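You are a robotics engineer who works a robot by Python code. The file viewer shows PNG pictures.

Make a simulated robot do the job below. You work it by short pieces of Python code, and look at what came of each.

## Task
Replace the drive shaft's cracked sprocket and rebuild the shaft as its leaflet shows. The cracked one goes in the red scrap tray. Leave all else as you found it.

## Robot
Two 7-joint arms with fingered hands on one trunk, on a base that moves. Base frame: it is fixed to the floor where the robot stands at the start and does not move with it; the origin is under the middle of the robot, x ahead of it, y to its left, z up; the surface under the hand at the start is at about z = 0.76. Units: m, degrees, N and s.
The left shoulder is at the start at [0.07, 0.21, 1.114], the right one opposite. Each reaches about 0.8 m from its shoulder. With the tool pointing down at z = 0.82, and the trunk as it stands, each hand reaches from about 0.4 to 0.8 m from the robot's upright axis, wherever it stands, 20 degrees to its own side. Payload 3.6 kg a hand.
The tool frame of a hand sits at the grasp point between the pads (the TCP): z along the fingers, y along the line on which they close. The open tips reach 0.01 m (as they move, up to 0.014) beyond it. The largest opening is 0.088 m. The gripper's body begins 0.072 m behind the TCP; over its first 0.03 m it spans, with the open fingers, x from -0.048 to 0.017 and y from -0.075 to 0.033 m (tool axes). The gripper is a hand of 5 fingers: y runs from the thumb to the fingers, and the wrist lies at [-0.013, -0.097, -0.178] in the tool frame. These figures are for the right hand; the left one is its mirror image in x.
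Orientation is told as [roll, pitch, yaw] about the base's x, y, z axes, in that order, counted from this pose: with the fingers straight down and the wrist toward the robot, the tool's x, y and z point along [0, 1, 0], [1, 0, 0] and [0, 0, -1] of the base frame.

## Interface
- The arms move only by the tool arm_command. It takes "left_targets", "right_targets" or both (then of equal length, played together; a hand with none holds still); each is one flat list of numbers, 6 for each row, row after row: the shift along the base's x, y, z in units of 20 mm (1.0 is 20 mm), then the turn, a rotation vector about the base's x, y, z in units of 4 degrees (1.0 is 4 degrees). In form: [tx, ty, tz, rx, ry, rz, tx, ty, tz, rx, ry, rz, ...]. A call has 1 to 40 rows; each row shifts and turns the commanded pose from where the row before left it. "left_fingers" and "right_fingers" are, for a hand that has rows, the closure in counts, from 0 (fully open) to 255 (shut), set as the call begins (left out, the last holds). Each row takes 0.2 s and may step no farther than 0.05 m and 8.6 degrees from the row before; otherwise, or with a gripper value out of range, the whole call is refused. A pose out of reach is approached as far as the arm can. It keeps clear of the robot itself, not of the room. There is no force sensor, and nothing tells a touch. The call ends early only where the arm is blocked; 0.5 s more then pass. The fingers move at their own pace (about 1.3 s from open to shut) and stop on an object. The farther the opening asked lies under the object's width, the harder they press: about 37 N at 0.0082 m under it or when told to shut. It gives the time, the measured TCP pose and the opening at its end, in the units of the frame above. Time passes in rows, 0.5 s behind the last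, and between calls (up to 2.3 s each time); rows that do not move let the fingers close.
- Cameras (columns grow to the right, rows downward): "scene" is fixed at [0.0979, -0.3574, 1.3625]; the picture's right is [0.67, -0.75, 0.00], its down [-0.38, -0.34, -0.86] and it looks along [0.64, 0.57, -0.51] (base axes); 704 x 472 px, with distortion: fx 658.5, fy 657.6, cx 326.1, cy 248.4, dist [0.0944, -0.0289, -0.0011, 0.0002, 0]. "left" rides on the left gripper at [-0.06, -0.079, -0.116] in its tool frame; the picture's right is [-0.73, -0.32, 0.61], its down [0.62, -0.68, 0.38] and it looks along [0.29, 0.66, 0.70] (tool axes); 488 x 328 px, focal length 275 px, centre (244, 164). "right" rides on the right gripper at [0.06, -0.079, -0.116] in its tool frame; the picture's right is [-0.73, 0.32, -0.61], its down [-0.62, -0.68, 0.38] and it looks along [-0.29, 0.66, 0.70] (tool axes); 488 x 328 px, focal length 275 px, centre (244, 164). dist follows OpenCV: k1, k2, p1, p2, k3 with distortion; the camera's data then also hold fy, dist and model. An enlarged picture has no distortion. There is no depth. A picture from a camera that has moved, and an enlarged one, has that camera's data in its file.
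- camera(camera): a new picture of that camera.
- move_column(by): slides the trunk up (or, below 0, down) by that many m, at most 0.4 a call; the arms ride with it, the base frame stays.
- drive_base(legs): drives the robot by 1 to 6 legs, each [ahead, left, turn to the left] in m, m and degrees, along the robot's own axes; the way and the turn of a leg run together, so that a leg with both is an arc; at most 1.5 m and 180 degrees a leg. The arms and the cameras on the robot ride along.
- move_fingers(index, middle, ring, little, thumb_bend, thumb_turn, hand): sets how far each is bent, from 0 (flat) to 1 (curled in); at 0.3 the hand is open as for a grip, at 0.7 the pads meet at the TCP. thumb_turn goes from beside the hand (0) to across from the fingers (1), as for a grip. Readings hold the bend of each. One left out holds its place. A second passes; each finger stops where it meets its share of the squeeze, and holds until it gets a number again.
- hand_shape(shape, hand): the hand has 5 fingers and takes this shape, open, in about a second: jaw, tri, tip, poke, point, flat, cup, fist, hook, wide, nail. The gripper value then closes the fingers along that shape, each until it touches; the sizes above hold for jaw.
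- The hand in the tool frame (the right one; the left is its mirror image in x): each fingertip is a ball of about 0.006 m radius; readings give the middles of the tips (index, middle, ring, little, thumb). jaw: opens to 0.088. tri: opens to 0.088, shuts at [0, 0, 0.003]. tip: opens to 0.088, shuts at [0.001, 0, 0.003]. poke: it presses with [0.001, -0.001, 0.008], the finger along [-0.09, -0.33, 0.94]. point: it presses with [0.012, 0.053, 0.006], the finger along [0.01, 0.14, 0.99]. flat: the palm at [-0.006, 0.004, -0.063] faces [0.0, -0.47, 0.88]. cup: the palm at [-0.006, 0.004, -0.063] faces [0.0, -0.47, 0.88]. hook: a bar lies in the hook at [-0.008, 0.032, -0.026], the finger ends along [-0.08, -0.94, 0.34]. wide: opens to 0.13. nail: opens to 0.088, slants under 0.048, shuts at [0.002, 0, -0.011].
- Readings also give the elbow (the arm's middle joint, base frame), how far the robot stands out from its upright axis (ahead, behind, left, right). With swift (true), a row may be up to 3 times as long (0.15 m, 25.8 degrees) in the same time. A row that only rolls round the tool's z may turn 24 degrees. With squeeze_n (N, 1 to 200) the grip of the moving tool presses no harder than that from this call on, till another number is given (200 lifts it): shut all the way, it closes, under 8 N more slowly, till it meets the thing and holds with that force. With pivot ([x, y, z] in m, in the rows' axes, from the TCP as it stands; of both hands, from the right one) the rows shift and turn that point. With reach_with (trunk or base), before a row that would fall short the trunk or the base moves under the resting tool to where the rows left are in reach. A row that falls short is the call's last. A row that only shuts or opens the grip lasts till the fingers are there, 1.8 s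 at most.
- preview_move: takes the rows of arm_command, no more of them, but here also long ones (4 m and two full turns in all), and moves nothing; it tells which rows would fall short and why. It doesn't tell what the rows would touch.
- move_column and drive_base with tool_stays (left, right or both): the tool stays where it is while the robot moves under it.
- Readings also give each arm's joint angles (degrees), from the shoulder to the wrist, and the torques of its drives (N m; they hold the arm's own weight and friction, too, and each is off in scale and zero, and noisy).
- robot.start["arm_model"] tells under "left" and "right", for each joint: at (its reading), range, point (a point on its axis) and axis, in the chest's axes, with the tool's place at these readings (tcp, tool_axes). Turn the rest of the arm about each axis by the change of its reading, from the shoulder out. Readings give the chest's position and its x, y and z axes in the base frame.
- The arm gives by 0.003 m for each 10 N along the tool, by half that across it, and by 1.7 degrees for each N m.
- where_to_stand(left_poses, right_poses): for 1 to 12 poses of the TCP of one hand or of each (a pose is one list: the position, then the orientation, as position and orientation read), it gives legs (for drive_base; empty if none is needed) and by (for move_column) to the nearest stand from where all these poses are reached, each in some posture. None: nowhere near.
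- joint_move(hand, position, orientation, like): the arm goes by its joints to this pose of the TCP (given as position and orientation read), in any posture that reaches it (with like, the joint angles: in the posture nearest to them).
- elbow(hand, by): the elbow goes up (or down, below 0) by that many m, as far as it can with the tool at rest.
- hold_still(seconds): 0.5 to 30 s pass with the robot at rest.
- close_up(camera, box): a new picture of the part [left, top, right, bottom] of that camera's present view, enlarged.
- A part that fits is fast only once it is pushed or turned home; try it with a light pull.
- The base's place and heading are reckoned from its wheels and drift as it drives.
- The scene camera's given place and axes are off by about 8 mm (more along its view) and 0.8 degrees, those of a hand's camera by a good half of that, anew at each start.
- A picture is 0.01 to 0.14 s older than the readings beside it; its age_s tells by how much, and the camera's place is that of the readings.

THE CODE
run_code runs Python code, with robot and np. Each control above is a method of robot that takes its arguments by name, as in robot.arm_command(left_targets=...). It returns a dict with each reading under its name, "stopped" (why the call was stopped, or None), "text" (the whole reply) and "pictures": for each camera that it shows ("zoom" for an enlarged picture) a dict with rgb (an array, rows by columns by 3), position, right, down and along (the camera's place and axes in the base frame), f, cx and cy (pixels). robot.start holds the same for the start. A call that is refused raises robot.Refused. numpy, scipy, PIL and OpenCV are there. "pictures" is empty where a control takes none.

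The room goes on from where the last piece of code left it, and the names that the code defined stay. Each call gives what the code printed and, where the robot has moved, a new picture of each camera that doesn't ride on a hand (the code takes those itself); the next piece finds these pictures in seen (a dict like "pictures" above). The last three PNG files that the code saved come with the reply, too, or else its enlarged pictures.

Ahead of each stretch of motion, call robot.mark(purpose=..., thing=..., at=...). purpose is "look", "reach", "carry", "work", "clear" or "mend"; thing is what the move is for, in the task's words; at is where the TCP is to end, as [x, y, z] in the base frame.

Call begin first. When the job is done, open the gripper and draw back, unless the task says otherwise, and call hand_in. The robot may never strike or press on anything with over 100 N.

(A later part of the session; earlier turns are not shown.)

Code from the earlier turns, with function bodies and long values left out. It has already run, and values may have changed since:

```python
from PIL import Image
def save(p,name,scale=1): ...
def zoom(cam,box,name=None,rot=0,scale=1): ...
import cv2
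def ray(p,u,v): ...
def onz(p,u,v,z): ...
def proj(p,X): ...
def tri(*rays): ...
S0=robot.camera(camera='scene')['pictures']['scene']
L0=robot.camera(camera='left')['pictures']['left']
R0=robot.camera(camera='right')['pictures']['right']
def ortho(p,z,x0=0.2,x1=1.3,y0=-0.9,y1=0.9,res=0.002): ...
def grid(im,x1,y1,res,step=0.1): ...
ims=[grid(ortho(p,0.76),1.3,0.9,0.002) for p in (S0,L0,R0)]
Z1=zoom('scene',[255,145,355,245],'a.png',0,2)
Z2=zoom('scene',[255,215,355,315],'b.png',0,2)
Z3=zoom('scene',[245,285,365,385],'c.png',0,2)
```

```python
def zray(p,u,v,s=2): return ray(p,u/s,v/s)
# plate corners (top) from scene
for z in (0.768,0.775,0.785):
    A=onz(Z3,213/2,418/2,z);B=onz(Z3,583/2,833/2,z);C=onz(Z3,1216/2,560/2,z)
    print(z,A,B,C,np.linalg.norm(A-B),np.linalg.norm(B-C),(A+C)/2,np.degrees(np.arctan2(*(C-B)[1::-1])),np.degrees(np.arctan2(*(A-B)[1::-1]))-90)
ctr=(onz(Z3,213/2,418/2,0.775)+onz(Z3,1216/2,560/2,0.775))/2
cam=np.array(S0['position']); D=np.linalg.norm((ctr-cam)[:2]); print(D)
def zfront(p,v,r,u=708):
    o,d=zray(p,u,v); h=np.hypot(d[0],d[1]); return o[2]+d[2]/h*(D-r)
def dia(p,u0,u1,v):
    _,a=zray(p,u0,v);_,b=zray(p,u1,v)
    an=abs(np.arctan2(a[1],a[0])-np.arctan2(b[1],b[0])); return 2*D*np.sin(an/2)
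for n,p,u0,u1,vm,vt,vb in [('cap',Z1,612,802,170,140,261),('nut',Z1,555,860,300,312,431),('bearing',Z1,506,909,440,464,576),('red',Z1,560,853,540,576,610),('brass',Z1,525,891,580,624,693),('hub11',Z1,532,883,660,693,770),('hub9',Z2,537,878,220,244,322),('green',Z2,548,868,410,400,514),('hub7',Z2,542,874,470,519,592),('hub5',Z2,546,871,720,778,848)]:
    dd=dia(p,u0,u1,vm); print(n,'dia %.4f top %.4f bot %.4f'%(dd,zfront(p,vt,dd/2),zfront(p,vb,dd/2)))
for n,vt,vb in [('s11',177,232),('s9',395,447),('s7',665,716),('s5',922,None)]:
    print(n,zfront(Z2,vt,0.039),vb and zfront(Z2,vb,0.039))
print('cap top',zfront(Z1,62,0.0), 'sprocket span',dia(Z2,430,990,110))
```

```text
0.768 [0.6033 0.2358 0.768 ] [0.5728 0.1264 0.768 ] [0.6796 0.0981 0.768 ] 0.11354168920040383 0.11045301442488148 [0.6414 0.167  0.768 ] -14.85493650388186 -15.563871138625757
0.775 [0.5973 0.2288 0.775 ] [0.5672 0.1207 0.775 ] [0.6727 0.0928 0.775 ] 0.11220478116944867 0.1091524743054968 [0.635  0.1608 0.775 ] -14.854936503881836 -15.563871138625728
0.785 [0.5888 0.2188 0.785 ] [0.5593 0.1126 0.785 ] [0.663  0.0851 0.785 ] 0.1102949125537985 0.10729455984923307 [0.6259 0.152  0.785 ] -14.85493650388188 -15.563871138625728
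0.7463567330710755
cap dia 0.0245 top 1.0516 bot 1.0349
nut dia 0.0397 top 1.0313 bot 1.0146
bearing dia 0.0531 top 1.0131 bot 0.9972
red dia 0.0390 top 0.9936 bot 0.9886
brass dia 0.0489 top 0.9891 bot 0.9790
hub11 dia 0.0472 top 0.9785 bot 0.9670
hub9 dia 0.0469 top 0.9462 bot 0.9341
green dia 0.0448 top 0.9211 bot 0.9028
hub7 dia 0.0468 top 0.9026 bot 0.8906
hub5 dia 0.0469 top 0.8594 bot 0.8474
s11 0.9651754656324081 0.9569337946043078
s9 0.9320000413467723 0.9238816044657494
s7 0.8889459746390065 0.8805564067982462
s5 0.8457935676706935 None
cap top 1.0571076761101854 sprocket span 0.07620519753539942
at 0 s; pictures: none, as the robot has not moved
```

```python
from scipy.spatial.transform import Rotation as Rot
from scipy.optimize import least_squares
AM=robot.start['arm_model']
R0T=np.array([[0,1,0],[1,0,0],[0,0,-1.]]).T
def rpy2R(o): return Rot.from_euler('xyz',o,degrees=True).as_matrix()@R0T
def R2rpy(R): return Rot.from_matrix(R@R0T.T).as_euler('xyz',degrees=True)
def fk(hand,q,full=False):
    m=AM[hand]; R=np.eye(3); t=np.zeros(3); pts=[];axs=[]
    for i in range(7):
        a=np.array(m['axis'][i]);a/=np.linalg.norm(a);p=np.array(m['point'][i])
        pts.append(R@p+t);axs.append(R@a)
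        th=np.radians(q[i]-m['at'][i]);K=np.array([[0,-a[2],a[1]],[a[2],0,-a[0]],[-a[1],a[0],0]])
        Ri=np.eye(3)+np.sin(th)*K+(1-np.cos(th))*K@K
        t=t+R@(p-Ri@p);R=R@Ri
    P=R@np.array(m['tcp'])+t;Rt=R@np.array(m['tool_axes']).T
    return (P,Rt,np.array(pts),np.array(axs)) if full else (P,Rt)
def ik(hand,P,R,q0,chest,margin=3,iters=60,w=0.02):
    rg=np.array(AM[hand]['range']);lo=rg[:,0]+margin;hi=rg[:,1]-margin
    q=np.clip(np.array(q0,float),lo,hi);P=np.array(P)-np.array(chest)
    for it in range(iters):
        p,r,pts,axs=fk(hand,q,True)
        e=np.r_[P-p,0.2*Rot.from_matrix(R@r.T).as_rotvec()]
        if np.linalg.norm(e)<2e-4:break
        J=np.vstack([np.cross(axs,p-pts).T,0.2*axs.T])
        free=np.ones(7,bool)
        for k in range(3):
            Jf=J*free
            dq=np.degrees(Jf.T@np.linalg.solve(Jf@Jf.T+w*w*np.eye(6),e))
            bad=((q<=lo+1e-6)&(dq<0))|((q>=hi-1e-6)&(dq>0))
            if not (bad&free).any():break
            free&=~bad
        m=np.abs(dq).max()
        if m>15:dq*=15/m
        q=np.clip(q+dq,lo,hi)
    return q,float(np.linalg.norm(e))
qL0=np.array(AM['left']['at']);qR0=np.array(AM['right']['at'])
for dz in (0,0.1,0.2,0.28):
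  ch=np.array([0.004,0.0,1.113+dz])
  for hand,q0 in (('left',qL0),('right',qR0)):
    out=[]
    q1,e=ik(hand,[0.625,0.15,1.02],rpy2R([0,0,0]),q0,ch,margin=1)
    for sgn in (-1,1):
        q=q1.copy();last=None
        for y in range(0,200,10):
            q,e=ik(hand,[0.625,0.15,1.02],rpy2R([0,0,sgn*y]),q,ch,margin=1)
            if e>1e-3:
                if last is not None: break
            else: last=(sgn*y,q.round())
        out.append(last)
    print(dz,hand,out)
```

```text
0 left [(-90, array([ 105.,   25., -109.,   46.,  144.,  -80.,  -74.])), (60, array([ 125.,    8., -137.,   71.,  102.,  -80.,  109.]))]
0 right [(-10, array([ 101.,  -22.,  -92.,   33., -113.,   80., -113.])), (40, array([  98.,   -8.,  -87.,   46.,  -95.,   61., -164.]))]
0.1 left [(-100, array([  96.,   21., -114.,   38.,  148.,  -80.,  -91.])), (70, array([ 113.,    6., -137.,   67.,   98.,  -80.,  122.]))]
0.1 right [(-10, array([  93.,  -21., -102.,   38., -114.,   72., -105.])), (40, array([  90.,   -7.,  -94.,   50., -100.,   52., -159.]))]
0.2 left [(-100, array([ 80.,  16., -94.,  27., 129., -80., -97.])), (80, array([  98.,    2., -138.,   54.,   96.,  -80.,  130.]))]
0.2 right [(0, array([  82.,  -20., -106.,   36., -120.,   59., -109.])), (40, array([  80.,  -10.,  -99.,   42., -103.,   42., -161.]))]
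0.28 left [(-90, array([ 68.,  11., -66.,  16., 104., -75., -96.])), (90, array([  81.,   -8., -146.,   26.,  106.,  -80.,  127.]))]
0.28 right [None, (30, array([  66.,  -18.,  -85.,   25., -125.,   40., -157.]))]
at 0 s; pictures: none, as the robot has not moved
```

```python
from scipy.spatial.transform import Slerp
ST=dict(robot.start)
def upd(r):
    global ST
    for k,v in r.items():
        if k not in('pictures','text'): ST[k]=v
    return r
def pose(h): return np.array(ST[h+'_position'],float),rpy2R(ST[h+'_orientation'])
def asR(o): 
    o=np.array(o,float); return o if o.shape==(3,3) else rpy2R(o)
def plan(p0,R0_,wps,blend=2):
    """wps: list of (pos,ori,vmax per row[,wmax]) -> list of poses"""
    Ps=[np.array(p0,float)];Rs=[R0_];T=[0.]
    for w in wps:
        p=Ps[-1] if w[0] is None else np.array(w[0],float); R=Rs[-1] if w[1] is None else asR(w[1])
        v=w[2] if len(w)>2 else 0.04; om=w[3] if len(w)>3 else 7.5
        d=np.linalg.norm(p-Ps[-1]);a=np.degrees(Rot.from_matrix(R@Rs[-1].T).magnitude())
        T.append(T[-1]+max(d/v,a/om,0.3));Ps.append(p);Rs.append(R)
    T=np.array(T);Ps=np.array(Ps);sl=Slerp(T,Rot.from_matrix(np.array(Rs)))
    n=int(np.ceil(T[-1]+blend-1e-9)); n=max(n,1); sc=(T[-1]+blend)/n
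    out=[]
    for i in range(1,n+1):
        ts=np.clip(i*sc-np.linspace(0,blend,9),0,T[-1])
        out.append((np.mean([[np.interp(t,T,Ps[:,k]) for k in range(3)] for t in ts],0),sl(ts).mean().as_matrix()))
    return out
def rows_of(p0,R0_,poses):
    rows=[];p=p0;R=R0_
    for P,Q in poses:
        rows+=list((P-p)/0.02)+list(np.degrees(Rot.from_matrix(Q@R.T).as_rotvec())/4);p=P;R=Q
    return [round(float(x),5) for x in rows]
def show(h):
    print(h,'t',ST['t'],'pos',ST[h+'_position'],'ori',ST[h+'_orientation'],'open',ST[h+'_opening'],'q',ST[h+'_joint angles'],'stopped',ST.get('stopped'))
def prev(h,wps,blend=1.5):
    p,R=pose(h);rows=rows_of(p,R,plan(p,R,wps,blend))
    r=robot.preview_move(**{h+'_targets':rows});print(len(rows)//6,'rows:',r['text'][:700]);return r
def go(h,wps,fingers=None,blend=1.5,quiet=False,**kw):
    p,R=pose(h);rows=rows_of(p,R,plan(p,R,wps,blend))
    for i in range(0,len(rows),240):
        a={h+'_targets':rows[i:i+240]}
        if fingers is not None:a[h+'_fingers']=int(fingers)
        r=upd(robot.arm_command(**a,**kw))
        if r['stopped']:print('STOPPED',r['stopped']);break
    if not quiet:show(h)
    return r
for tgt,o in (([0.36,-0.25,1.0],[0,0,0]),([0.33,-0.25,0.97],[0,0,0]),([0.33,-0.27,0.97],[0,-5,0])):
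    r=prev('right',[(tgt,o)])
print({k:v for k,v in r.items() if k!='text'})
```

```text
8 rows: right hand would fall short: row 7, 8 (row 7: joint 4 at its end (1 is at the shoulder); short by 0.032 m and 0.0 degrees; the last pose is in reach with the trunk moved by -0.1 m; with reach_with the robot looks for a place from which the rows are in reach)
right fingertips at the last pose, as now bent (base frame): [[0.407, -0.246, 0.999], [0.408, -0.26, 0.998], [0.408, -0.274, 1.001], [0.406, -0.287, 1.017], [0.308, -0.251, 0.999]]
9 rows: right hand would fall short: row 6, 7, 8, 9 (row 6: joint 4 at its end (1 is at the shoulder); short by 0.004 m and 0.0 degrees; the last pose is in reach with the trunk moved by -0.15 m; with reach_with the robot looks for a place from which the rows are in reach)
right fingertips at the last pose, as now bent (base frame): [[0.377, -0.246, 0.969], [0.378, -0.26, 0.968], [0.378, -0.274, 0.971], [0.376, -0.287, 0.987], [0.278, -0.251, 0.97]]
10 rows: right hand would fall short: row 7, 8, 9, 10 (row 7: joint 4 at its end (1 is at the shoulder); short by 0.027 m and 1.0 degrees; the last pose is in reach with the trunk moved by -0.2 m; with reach_with the robot looks for a place from which the rows are in reach)
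right fingertips at the last pose, as now bent (base frame): [[0.377, -0.266, 0.973], [0.378, -0.28, 0.972], [0.378, -0.294, 0.975], [0.374, -0.307, 0.99], [0.278, -0.271, 0.965]]
{'stopped': None, 'right hand would fall short': 'row 7, 8, 9, 10 (row 7: joint 4 at its end (1 is at the shoulder); short by 0.027 m and 1.0 degrees; the last pose is in reach with the trunk moved by -0.2 m; with reach_with the robot looks for a place from which the rows are in reach)', 'right fingertips at the last pose, as now bent (base frame)': [[0.377, -0.266, 0.973], [0.378, -0.28, 0.972], [0.378, -0.294, 0.975], [0.374, -0.307, 0.99], [0.278, -0.271, 0.965]], 'pictures': {}}
at 0 s; pictures: scene
```

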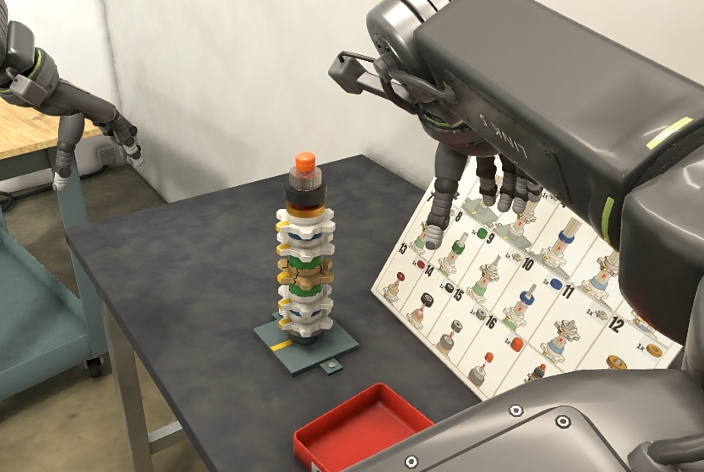

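```python
def tips(h,st=None):
    st=st or ST
    p=np.array(st[h+'_position']);R=rpy2R(st[h+'_orientation']);return p+np.array(st[h+'_fingertips'])@R.T
def draw(p,pts,name,scale=2,r=0.006,col=(0,255,0)):
    im=cv2.resize(np.asarray(p['rgb']).astype(np.uint8),None,fx=scale,fy=scale,interpolation=cv2.INTER_CUBIC)
    for X,uv in zip(pts,proj(p,pts)):
        d=(X-p['position'])@p['along']
        cv2.circle(im,tuple(int(round(x)) for x in uv*scale),int(r*p['f']/d*scale),col,1)
    if name: Image.fromarray(im).save(name)
    return im
CA=zoom('scene',[30,110,170,205]);CB=zoom('scene',[410,170,550,264])
print(tips('left'),proj(CA,tips('left'))*2);print(tips('right'),proj(CB,tips('right'))*2)
draw(CA,tips('left'),'a.png');draw(CB,tips('right'),'b.png')
ST0=dict(ST)
H1=zoom('right',[210,0,350,130],'c.png',55,1.5)
```

```text
[[0.5142 0.3231 1.02  ]
 [0.5143 0.3376 1.0187]
 [0.5145 0.3504 1.0225]
 [0.5131 0.3637 1.0377]
 [0.4149 0.3274 1.0207]] [[1100.8724  627.4032]
 [1036.2306  605.4036]
 [ 975.2989  550.613 ]
 [ 888.4589  416.6619]
 [ 361.7888  873.29  ]]
[[ 0.6073 -0.1037  1.083 ]
 [ 0.6082 -0.1174  1.0823]
 [ 0.6078 -0.1309  1.0858]
 [ 0.607  -0.1445  1.102 ]
 [ 0.509  -0.1087  1.0845]] [[ 778.2689  366.7203]
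 [ 915.0274  415.5241]
 [1052.7458  428.4165]
 [1216.6573  314.7798]
 [ 227.2537  773.8288]]
at 0 s; pictures: a.png, b.png, c.png
```

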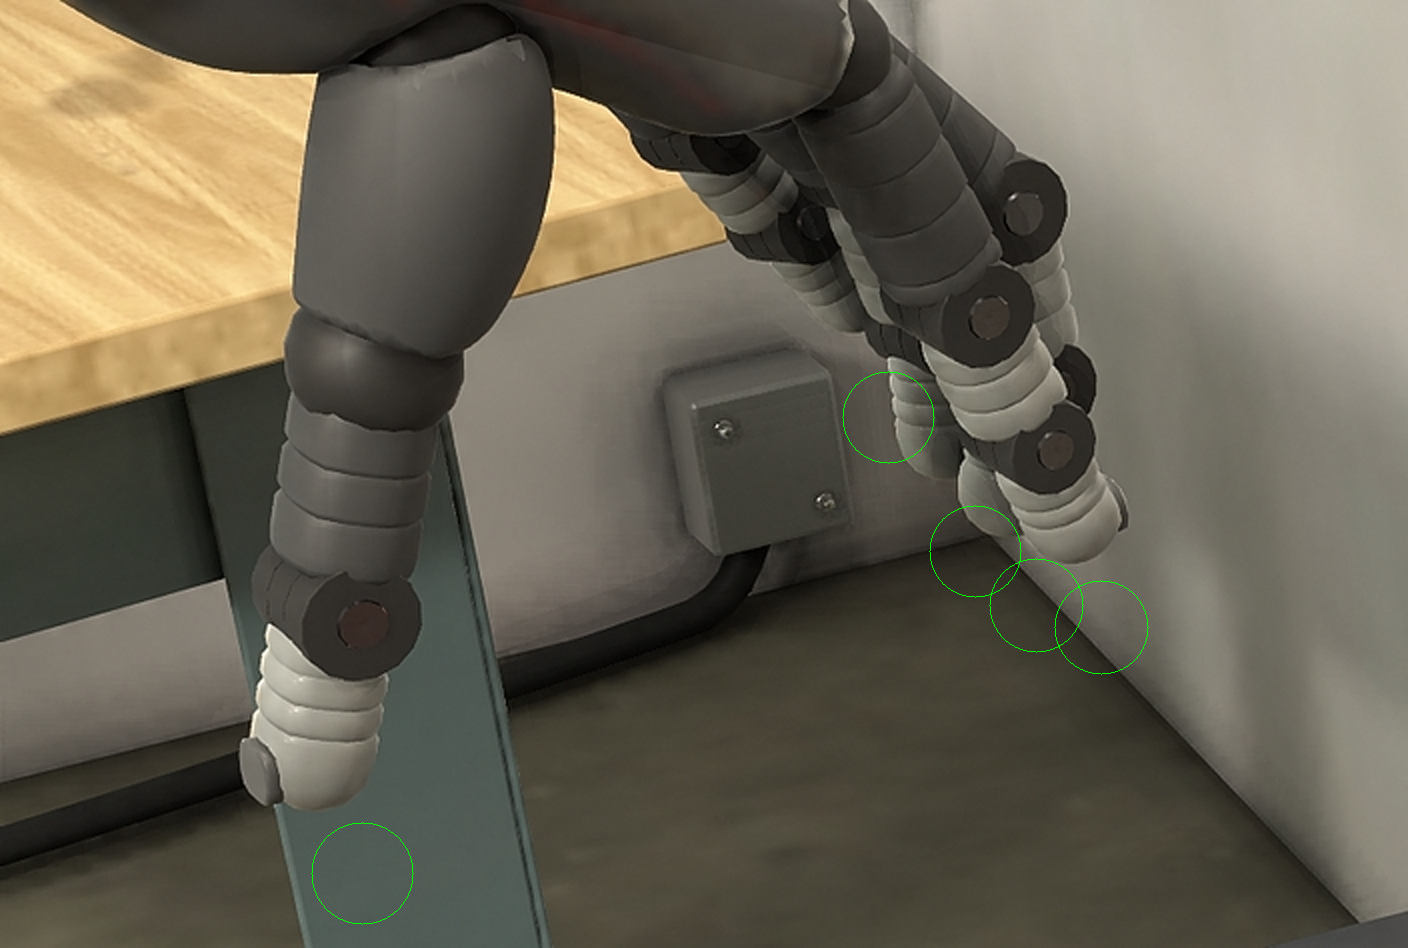

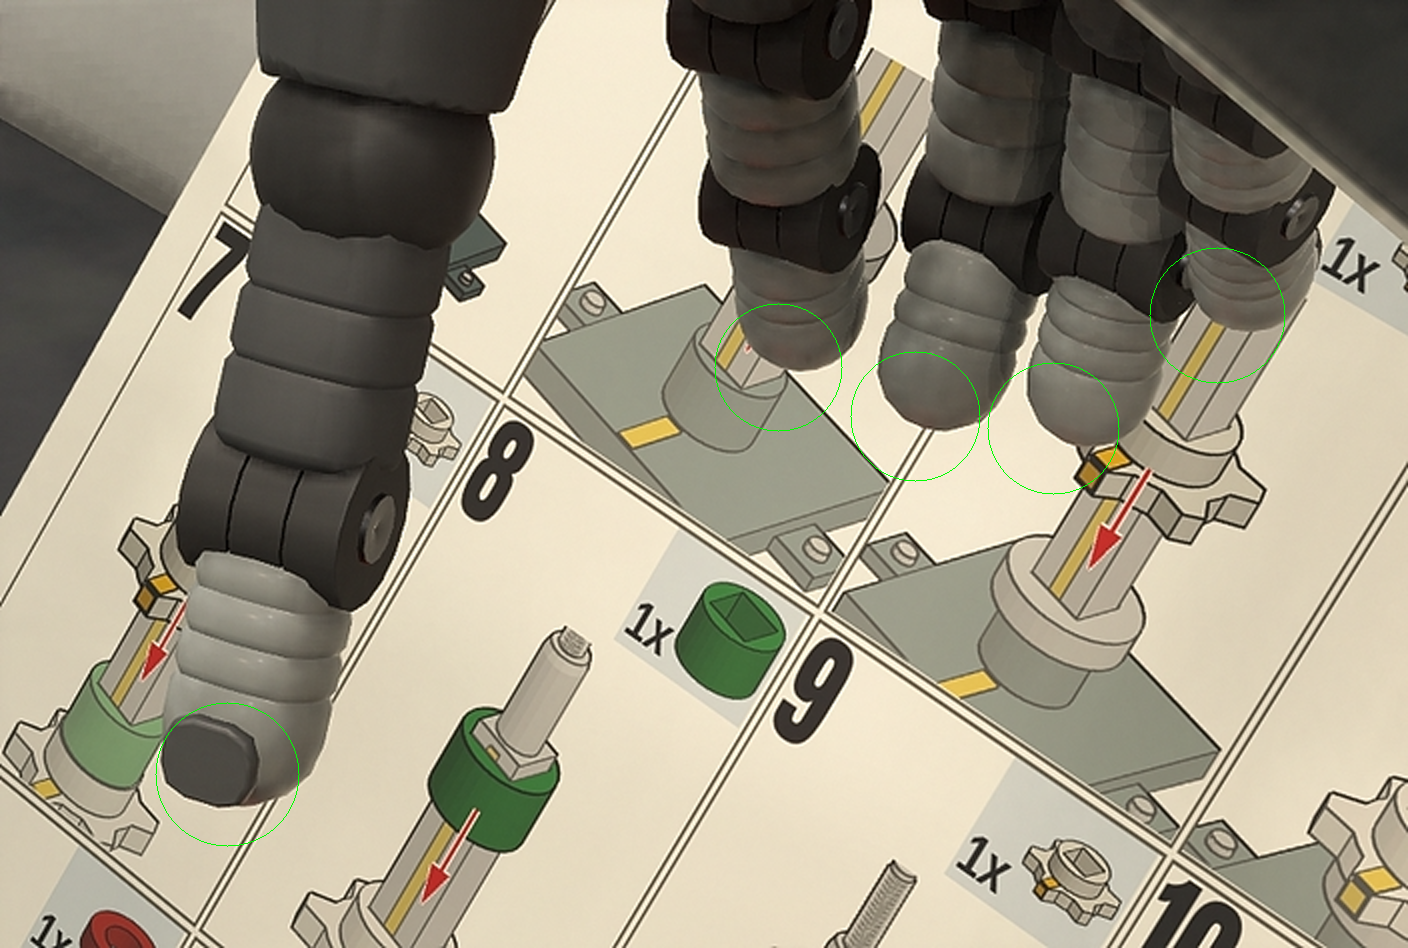

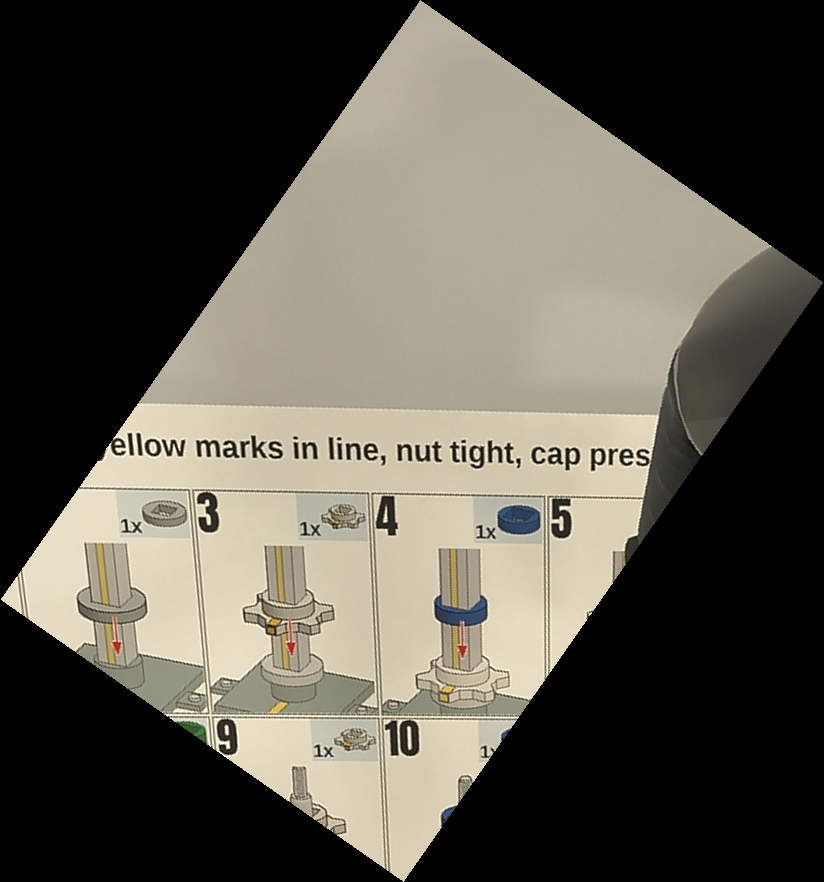

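```python
def Rg(yaw,tilt=0,hand='left'):
    # lean the hand's back toward the little-finger side
    s=-1 if hand=='left' else 1
    return Rot.from_euler('z',yaw,degrees=True).as_matrix()@Rot.from_euler('x',s*tilt,degrees=True).as_matrix()@R0T
print(Rg(0,40), R2rpy(Rg(0,40)))
import time
t0=time.time()
for dz in (0.0,0.08,0.15):
    ch=np.array([0.004,0,1.113+dz])
    print('dz',dz)
    for yaw in (-15,15,45):
        print(' shaft yaw',yaw,[ (ik('left',[0.625,0.15,z],Rg(yaw,40),qL0,ch)[1]<1e-3) for z in (0.88,0.98,1.1)], ik('left',[0.625,0.15,0.98],Rg(yaw,40),qL0,ch)[0].round())
    print(' top',[ik('left',[0.625,0.15,z],Rg(0,0),qL0,ch)[1]<1e-3 for z in (1.0,1.05,1.1)])
    for yaw,tilt in ((0,0),(0,40),(30,40),(60,40)):
        print(' yaw',yaw,'tilt',tilt)
        for x in np.arange(0.75,0.44,-0.05):
            print('   %.2f '%x+''.join('#' if ik('left',[x,y,0.78],Rg(yaw,tilt),qL0,ch,iters=40)[1]<1e-3 else '.' for y in np.arange(0.6,-0.11,-0.05)))
print(time.time()-t0)
```

```text
[[ 0.      1.      0.    ]
 [ 0.766   0.     -0.6428]
 [-0.6428  0.     -0.766 ]] [-40.   0.   0.]
dz 0.0
 shaft yaw -15 [True, True, True] [ 65.  42. -49.  79.  92. -62.  23.]
 shaft yaw 15 [True, True, True] [ 62.  47. -52. 100.  56. -59.  75.]
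 shaft yaw 45 [True, True, True] [ 73.  44. -70. 108.  34. -78. 120.]
 top [True, True, True]
 yaw 0 tilt 0
   0.75 ...............
   0.70 ....#########..
   0.65 ..#############
   0.60 .##############
   0.55 ###############
   0.50 ###############
   0.45 ###############
 yaw 0 tilt 40
   0.75 ...............
   0.70 .......########
   0.65 .....##########
   0.60 ...############
   0.55 ..#############
   0.50 ..#############
   0.45 .##############
 yaw 30 tilt 40
   0.75 ......#######..
   0.70 ....###########
   0.65 ..#############
   0.60 .##############
   0.55 ###############
   0.50 ###############
   0.45 #.############.
 yaw 60 tilt 40
   0.75 ....########...
   0.70 ..############.
   0.65 ###############
   0.60 ###########....
   0.55 ########.......
   0.50 #########......
   0.45 ###########....
dz 0.08
 shaft yaw -15 [True, True, True] [ 58.  41. -53.  76.  93. -54.  16.]
 shaft yaw 15 [True, True, True] [ 54.  47. -55.  98.  50. -49.  76.]
 shaft yaw 45 [True, True, True] [ 53.  40. -58. 105.  20. -75. 115.]
 top [True, True, True]
 yaw 0 tilt 0
   0.75 ...............
   0.70 .....#######...
   0.65 ...###########.
   0.60 ..#############
   0.55 .##############
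   0.50 ###############
   0.45 ###############
 yaw 0 tilt 40
   0.75 ...............
   0.70 ...............
   0.65 ......#########
   0.60 .....##########
   0.55 ...############
   0.50 ...############
   0.45 ..#############
 yaw 30 tilt 40
   0.75 ...............
   0.70 .....#########.
   0.65 ...############
   0.60 ..#############
   0.55 .##############
   0.50 .##############
   0.45 ###############
 yaw 60 tilt 40
   0.75 ......####.....
   0.70 ...##########..
   0.65 .#############.
   0.60 ###############
   0.55 #############..
   0.50 #############..
   0.45 ##############.
dz 0.15
 shaft yaw -15 [True, True, True] [ 54.  39. -55.  70.  96. -48.   7.]
 shaft yaw 15 [True, True, True] [ 48.  45. -58.  92.  45. -40.  76.]
 shaft yaw 45 [True, True, True] [ 46.  38. -59. 100.  12. -67. 117.]
 top [True, True, True]
 yaw 0 tilt 0
   0.75 ...............
   0.70 ...............
   0.65 .....#######...
   0.60 ...###########.
   0.55 ..#############
   0.50 .##############
   0.45 ###############
 yaw 0 tilt 40
   0.75 ...............
   0.70 ...............
   0.65 ..........##...
   0.60 ......#########
   0.55 .....##########
   0.50 ....###########
   0.45 ...############
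 yaw 30 tilt 40
   0.75 ...............
   0.70 .........##....
   0.65 .....#########.
   0.60 ....###########
   0.55 ..#############
   0.50 ..#############
   0.45 .##############
 yaw 60 tilt 40
   0.75 ...............
   0.70 ......####.....
   0.65 ...##########..
   0.60 ..############.
   0.55 .##############
   0.50 ###############
   0.45 ###############
27.799800395965576
at 0 s; pictures: none, as the robot has not moved
```

```python
def campose(h,p,R):
    s=-1 if h=='left' else 1
    src=L0 if h=='left' else R0
    p0=np.array(ST0[h+'_position']);Q=rpy2R(ST0[h+'_orientation'])
    M=R@Q.T
    return dict(position=np.array(p)+M@(src['position']-p0),right=M@src['right'],down=M@src['down'],along=M@src['along'],f=274.9,cx=244.,cy=164.)
for tgt,o in (([0.40,-0.22,1.03],[0,0,0]),([0.40,-0.2,1.03],[0,10,0]),([0.38,-0.30,1.0],[0,0,20]),([0.38,-0.33,1.02],[0,10,30]),([0.38,-0.35,1.0],[0,10,20])):
    r=prev('right',[(tgt,o)])
    c=campose('right',tgt,rpy2R(o))
    print([onz(c,u,v,0.77)[:2].round(2).tolist() for u,v in ((0,328),(200,328),(0,164),(0,0),(260,150))])
```

```text
7 rows: every row is in reach
right fingertips at the last pose, as now bent (base frame): [[0.447, -0.216, 1.029], [0.448, -0.23, 1.028], [0.448, -0.244, 1.031], [0.446, -0.257, 1.047], [0.348, -0.221, 1.03]]
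[[0.31, -0.17], [0.39, -0.36], [0.43, -0.05], [0.61, 0.11], [0.74, -0.34]]
7 rows: every row is in reach
right fingertips at the last pose, as now bent (base frame): [[0.446, -0.196, 1.02], [0.447, -0.21, 1.019], [0.447, -0.224, 1.022], [0.448, -0.237, 1.038], [0.349, -0.201, 1.038]]
[[0.26, -0.15], [0.35, -0.34], [0.39, -0.03], [0.55, 0.11], [0.64, -0.29]]
9 rows: every row is in reach
right fingertips at the last pose, as now bent (base frame): [[0.422, -0.28, 0.999], [0.428, -0.293, 0.998], [0.433, -0.306, 1.0], [0.435, -0.319, 1.016], [0.331, -0.318, 0.999]]
[[0.28, -0.28], [0.41, -0.42], [0.35, -0.14], [0.45, 0.05], [0.7, -0.29]]
9 rows: every row is in reach
right fingertips at the last pose, as now bent (base frame): [[0.417, -0.303, 1.01], [0.424, -0.314, 1.009], [0.432, -0.326, 1.012], [0.439, -0.337, 1.028], [0.335, -0.356, 1.028]]
[[0.24, -0.35], [0.4, -0.47], [0.29, -0.19], [0.35, 0.0], [0.63, -0.29]]
10 rows: every row is in reach
right fingertips at the last pose, as now bent (base frame): [[0.421, -0.33, 0.99], [0.427, -0.343, 0.989], [0.432, -0.356, 0.992], [0.437, -0.368, 1.008], [0.331, -0.368, 1.008]]
[[0.24, -0.34], [0.38, -0.49], [0.31, -0.21], [0.4, -0.03], [0.62, -0.35]]
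at 0 s; pictures: scene
```

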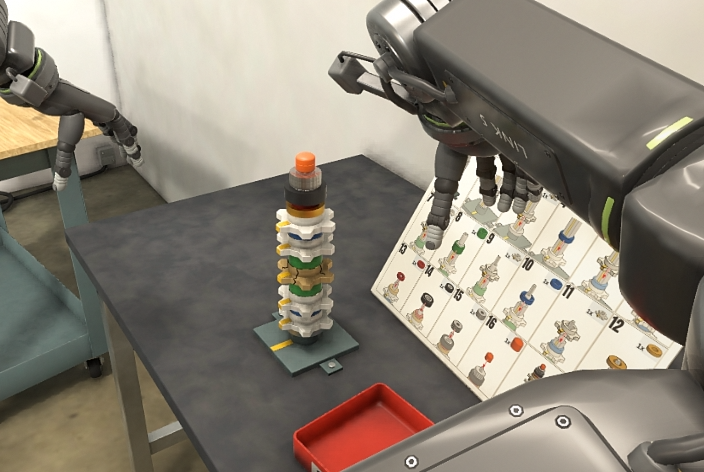

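```python
robot.mark(purpose='look',thing='spare sprocket',at=[0.38,-0.30,1.01])
r=go('right',[([0.38,-0.30,1.01],[0,3,20])])
print(r['text'])
R1=robot.camera(camera='right')['pictures']['right'];save(R1,'a.png',2);ST1=dict(ST)
```

```text
right t 3.0 pos [0.3804, -0.3, 1.0091] ori [0.0, 3.0, 20.0] open 0.0877 q [120.3, 93.6, -101.0, 136.4, -91.1, 73.5, -155.3] stopped None
t: 3.0
left_position: [0.4635, 0.3291, 1.0227]
left_orientation: [0.0, 0.1, 0.0]
left_opening: 0.0879
left_shape: jaw
left_bend: [0.3, 0.3, 0.3, 0.3, 0.3, 0.97]
left_fingertips: [[-0.0047, 0.0494, 0.0019], [0.0098, 0.0495, 0.0032], [0.0226, 0.0497, -0.0006], [0.0359, 0.0483, -0.0158], [-0.0004, -0.0499, 0.0014]]
left_joint angles: [67.9, 79.9, -48.2, 123.5, 73.3, -81.0, 41.3]
left_joint torques: [7.13, 3.89, 5.8, 0.33, -0.32, 0.36, -0.05]
left_elbow: [0.1493, 0.5104, 1.1059]
right_position: [0.3804, -0.3, 1.0091]
right_orientation: [0.0, 3.0, 20.0]
right_opening: 0.0877
right_shape: jaw
right_bend: [0.3, 0.3, 0.3, 0.3, 0.3, 0.97]
right_fingertips: [[0.0051, 0.0488, 0.0027], [-0.0086, 0.0497, 0.0034], [-0.0221, 0.0493, -0.0001], [-0.0357, 0.0485, -0.0163], [0.0001, -0.0495, 0.0014]]
right_joint angles: [120.3, 93.6, -101.0, 136.4, -91.1, 73.5, -155.3]
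right_joint torques: [4.61, -3.87, 5.99, -0.62, -0.15, -0.28, 0.08]
right_elbow: [0.0829, -0.5188, 1.1153]
right joints allow a turn about the tool's z of: [10.0, -10.0]
trunk travel left (down, up): [-0.65, 0.29]
robot x, y, heading: [-0.0027, 0.0014, 0.1]
stands out: [0.528, 0.267, 0.579, 0.585]
chest position: [0.0008, -0.0002, 1.1136]
chest axes: [[1.0, -0.0001, -0.0016], [0.0001, 1.0, 0.0], [0.0016, 0.0, 1.0]]
at 3 s; pictures: scene, a.png
```

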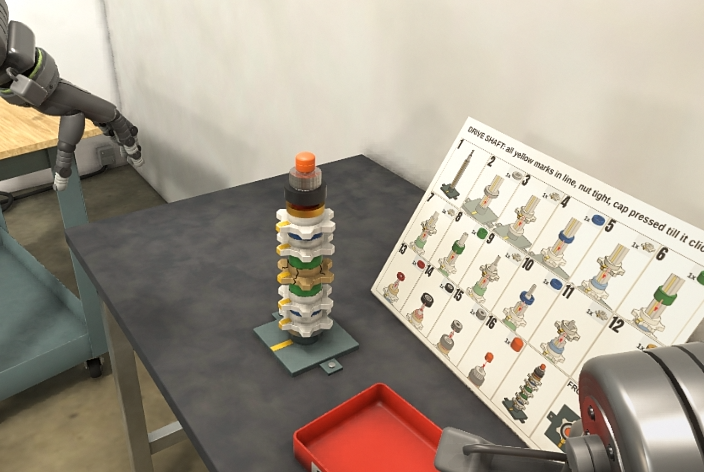

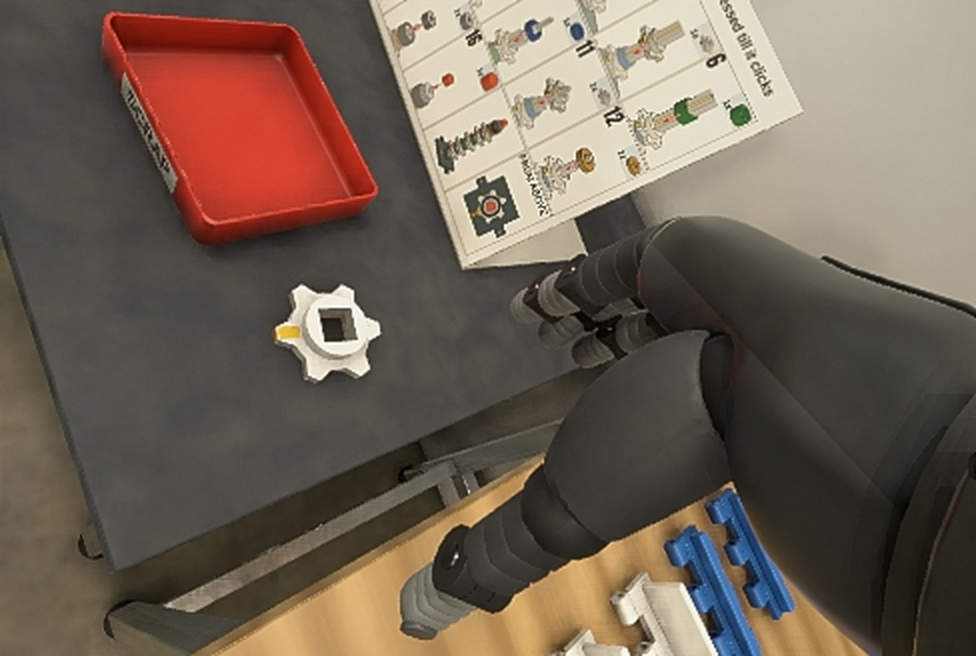

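```python
SP1=zoom('right',[123,138,205,193],'a.png',0,2)
a=zoom('scene',[430,135,520,215],'b.png',0,1.5)
S1=robot.camera(camera='scene')['pictures']['scene']
print(onz(R1,168.5,162,0.795),onz(R1,138,167,0.783))
for n,(u,v) in dict(c=(57,285),e1=(0,108),e2=(290,187)).items(): print(n,onz(R1,u,v,0.772))
CR=zoom('right',[190,110,330,325],'c.png',0,2)
```

```text
[ 0.489  -0.2319  0.795 ] [ 0.4549 -0.2165  0.783 ]
c [ 0.3176 -0.2809  0.772 ]
e1 [ 0.3696 -0.0873  0.772 ]
e2 [ 0.6927 -0.3897  0.772 ]
at 3 s; pictures: a.png, b.png, c.png
```

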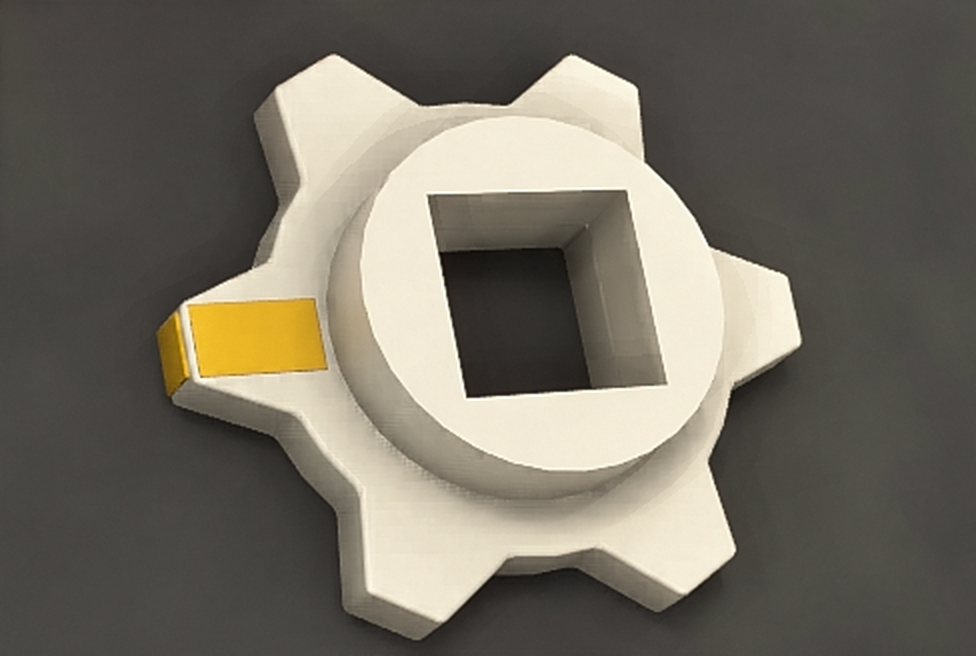

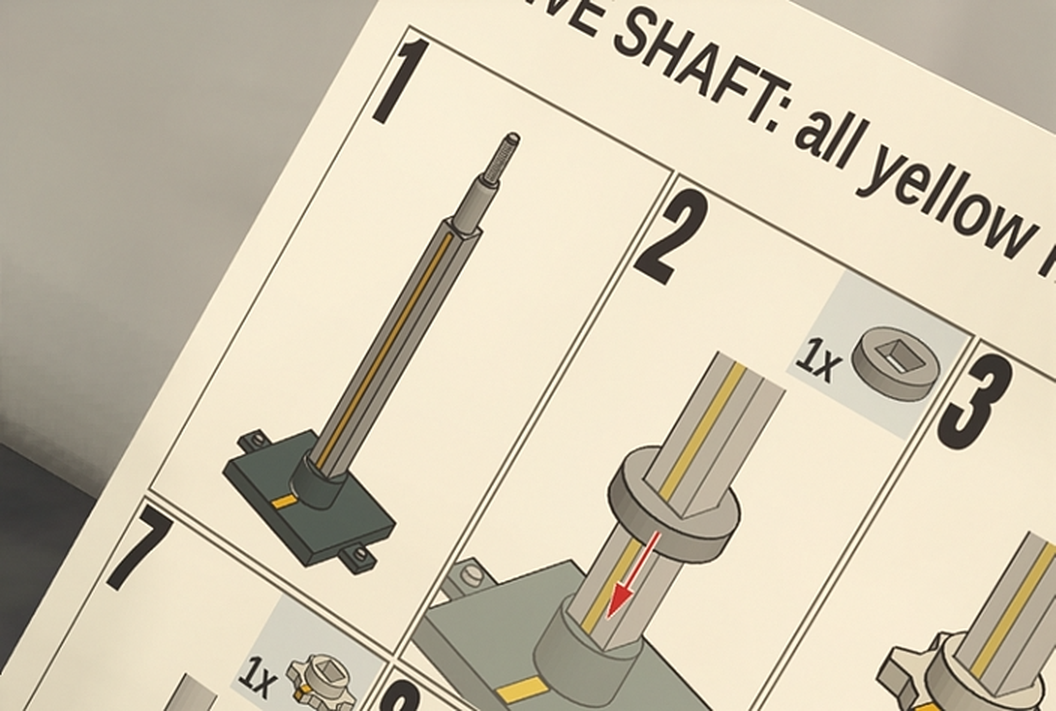

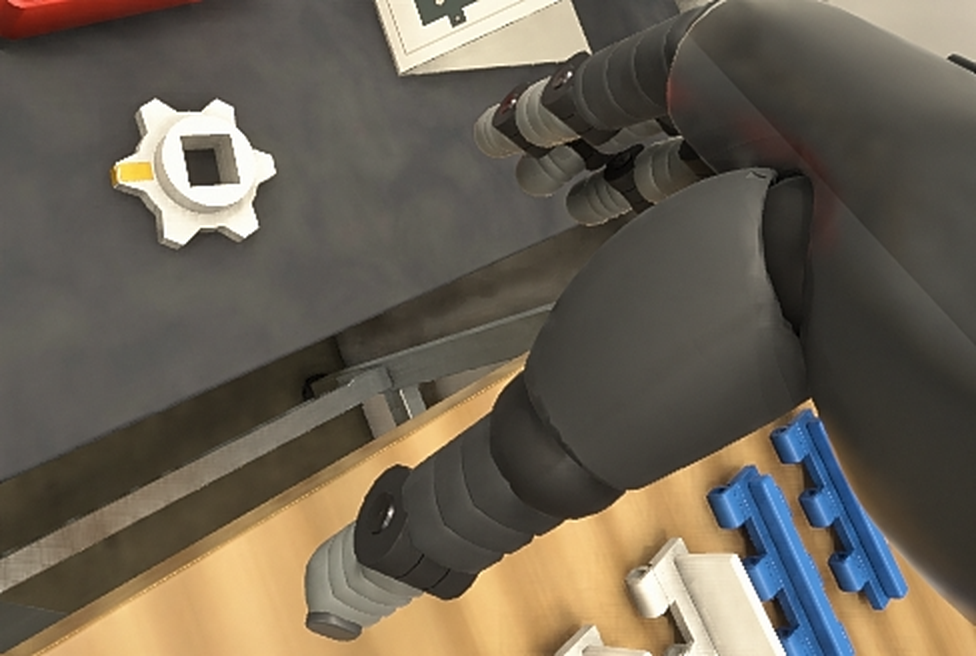

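```python
L1=robot.camera(camera='left')['pictures']['left']
def camtool(p,h,st):
    P=np.array(st[h+'_position']);R=rpy2R(st[h+'_orientation'])
    return R.T@(p['position']-P),R.T@p['along'],R.T@p['right']
print(camtool(R0,'right',ST0));print(camtool(R1,'right',ST1));print(camtool(L0,'left',ST0));print(camtool(L1,'left',ST1))
g=lambda p:cv2.cvtColor(np.asarray(p['rgb']).astype(np.uint8),cv2.COLOR_RGB2GRAY).astype(np.float32)
print('shift L',cv2.phaseCorrelate(g(L0)[0:150,340:488],g(L1)[0:150,340:488]), proj(L0,[0.62,0.15,0.82])-proj(L1,[0.62,0.15,0.82]))
print('shift S',cv2.phaseCorrelate(g(S0)[200:400,200:400],g(S1)[200:400,200:400]))
print(S1['position'],S1['along'])
LA=zoom('left',[345,65,488,161],'a.png',0,3)
LB=zoom('left',[335,0,455,80],'b.png',0,3)
LC=zoom('left',[170,120,290,200])
draw(LC,tips('left'),'c.png',2)
print(proj(LC,tips('left'))*2)
```

```text
(array([ 0.0591, -0.0787, -0.1147]), array([-0.2897,  0.6573,  0.6958]), array([-0.7267,  0.322 , -0.6068]))
(array([ 0.0596, -0.0783, -0.1143]), array([-0.2911,  0.6574,  0.6949]), array([-0.7247,  0.3227, -0.6088]))
(array([-0.0595, -0.0799, -0.1157]), array([0.2887, 0.658 , 0.6955]), array([-0.7267, -0.3222,  0.6066]))
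(array([-0.0614, -0.0777, -0.1152]), array([0.2895, 0.6558, 0.6973]), array([-0.7256, -0.3248,  0.6067]))
shift L ((-0.6931194401249883, 0.6105213253652835), 0.8849434783935547) [[0.4375 0.3899]]
shift S ((0.000978326474907476, 0.0077312921414147695), 0.9870114381790162)
[ 0.0979 -0.3574  1.3625] [ 0.6426  0.5724 -0.5093]
[[ 461.1774  280.1668]
 [ 348.0595  396.0185]
 [ 210.8491  472.0632]
 [ -34.4256  519.7047]
 [ 934.2457 1574.9561]]
at 3 s; pictures: a.png, b.png, c.png
```

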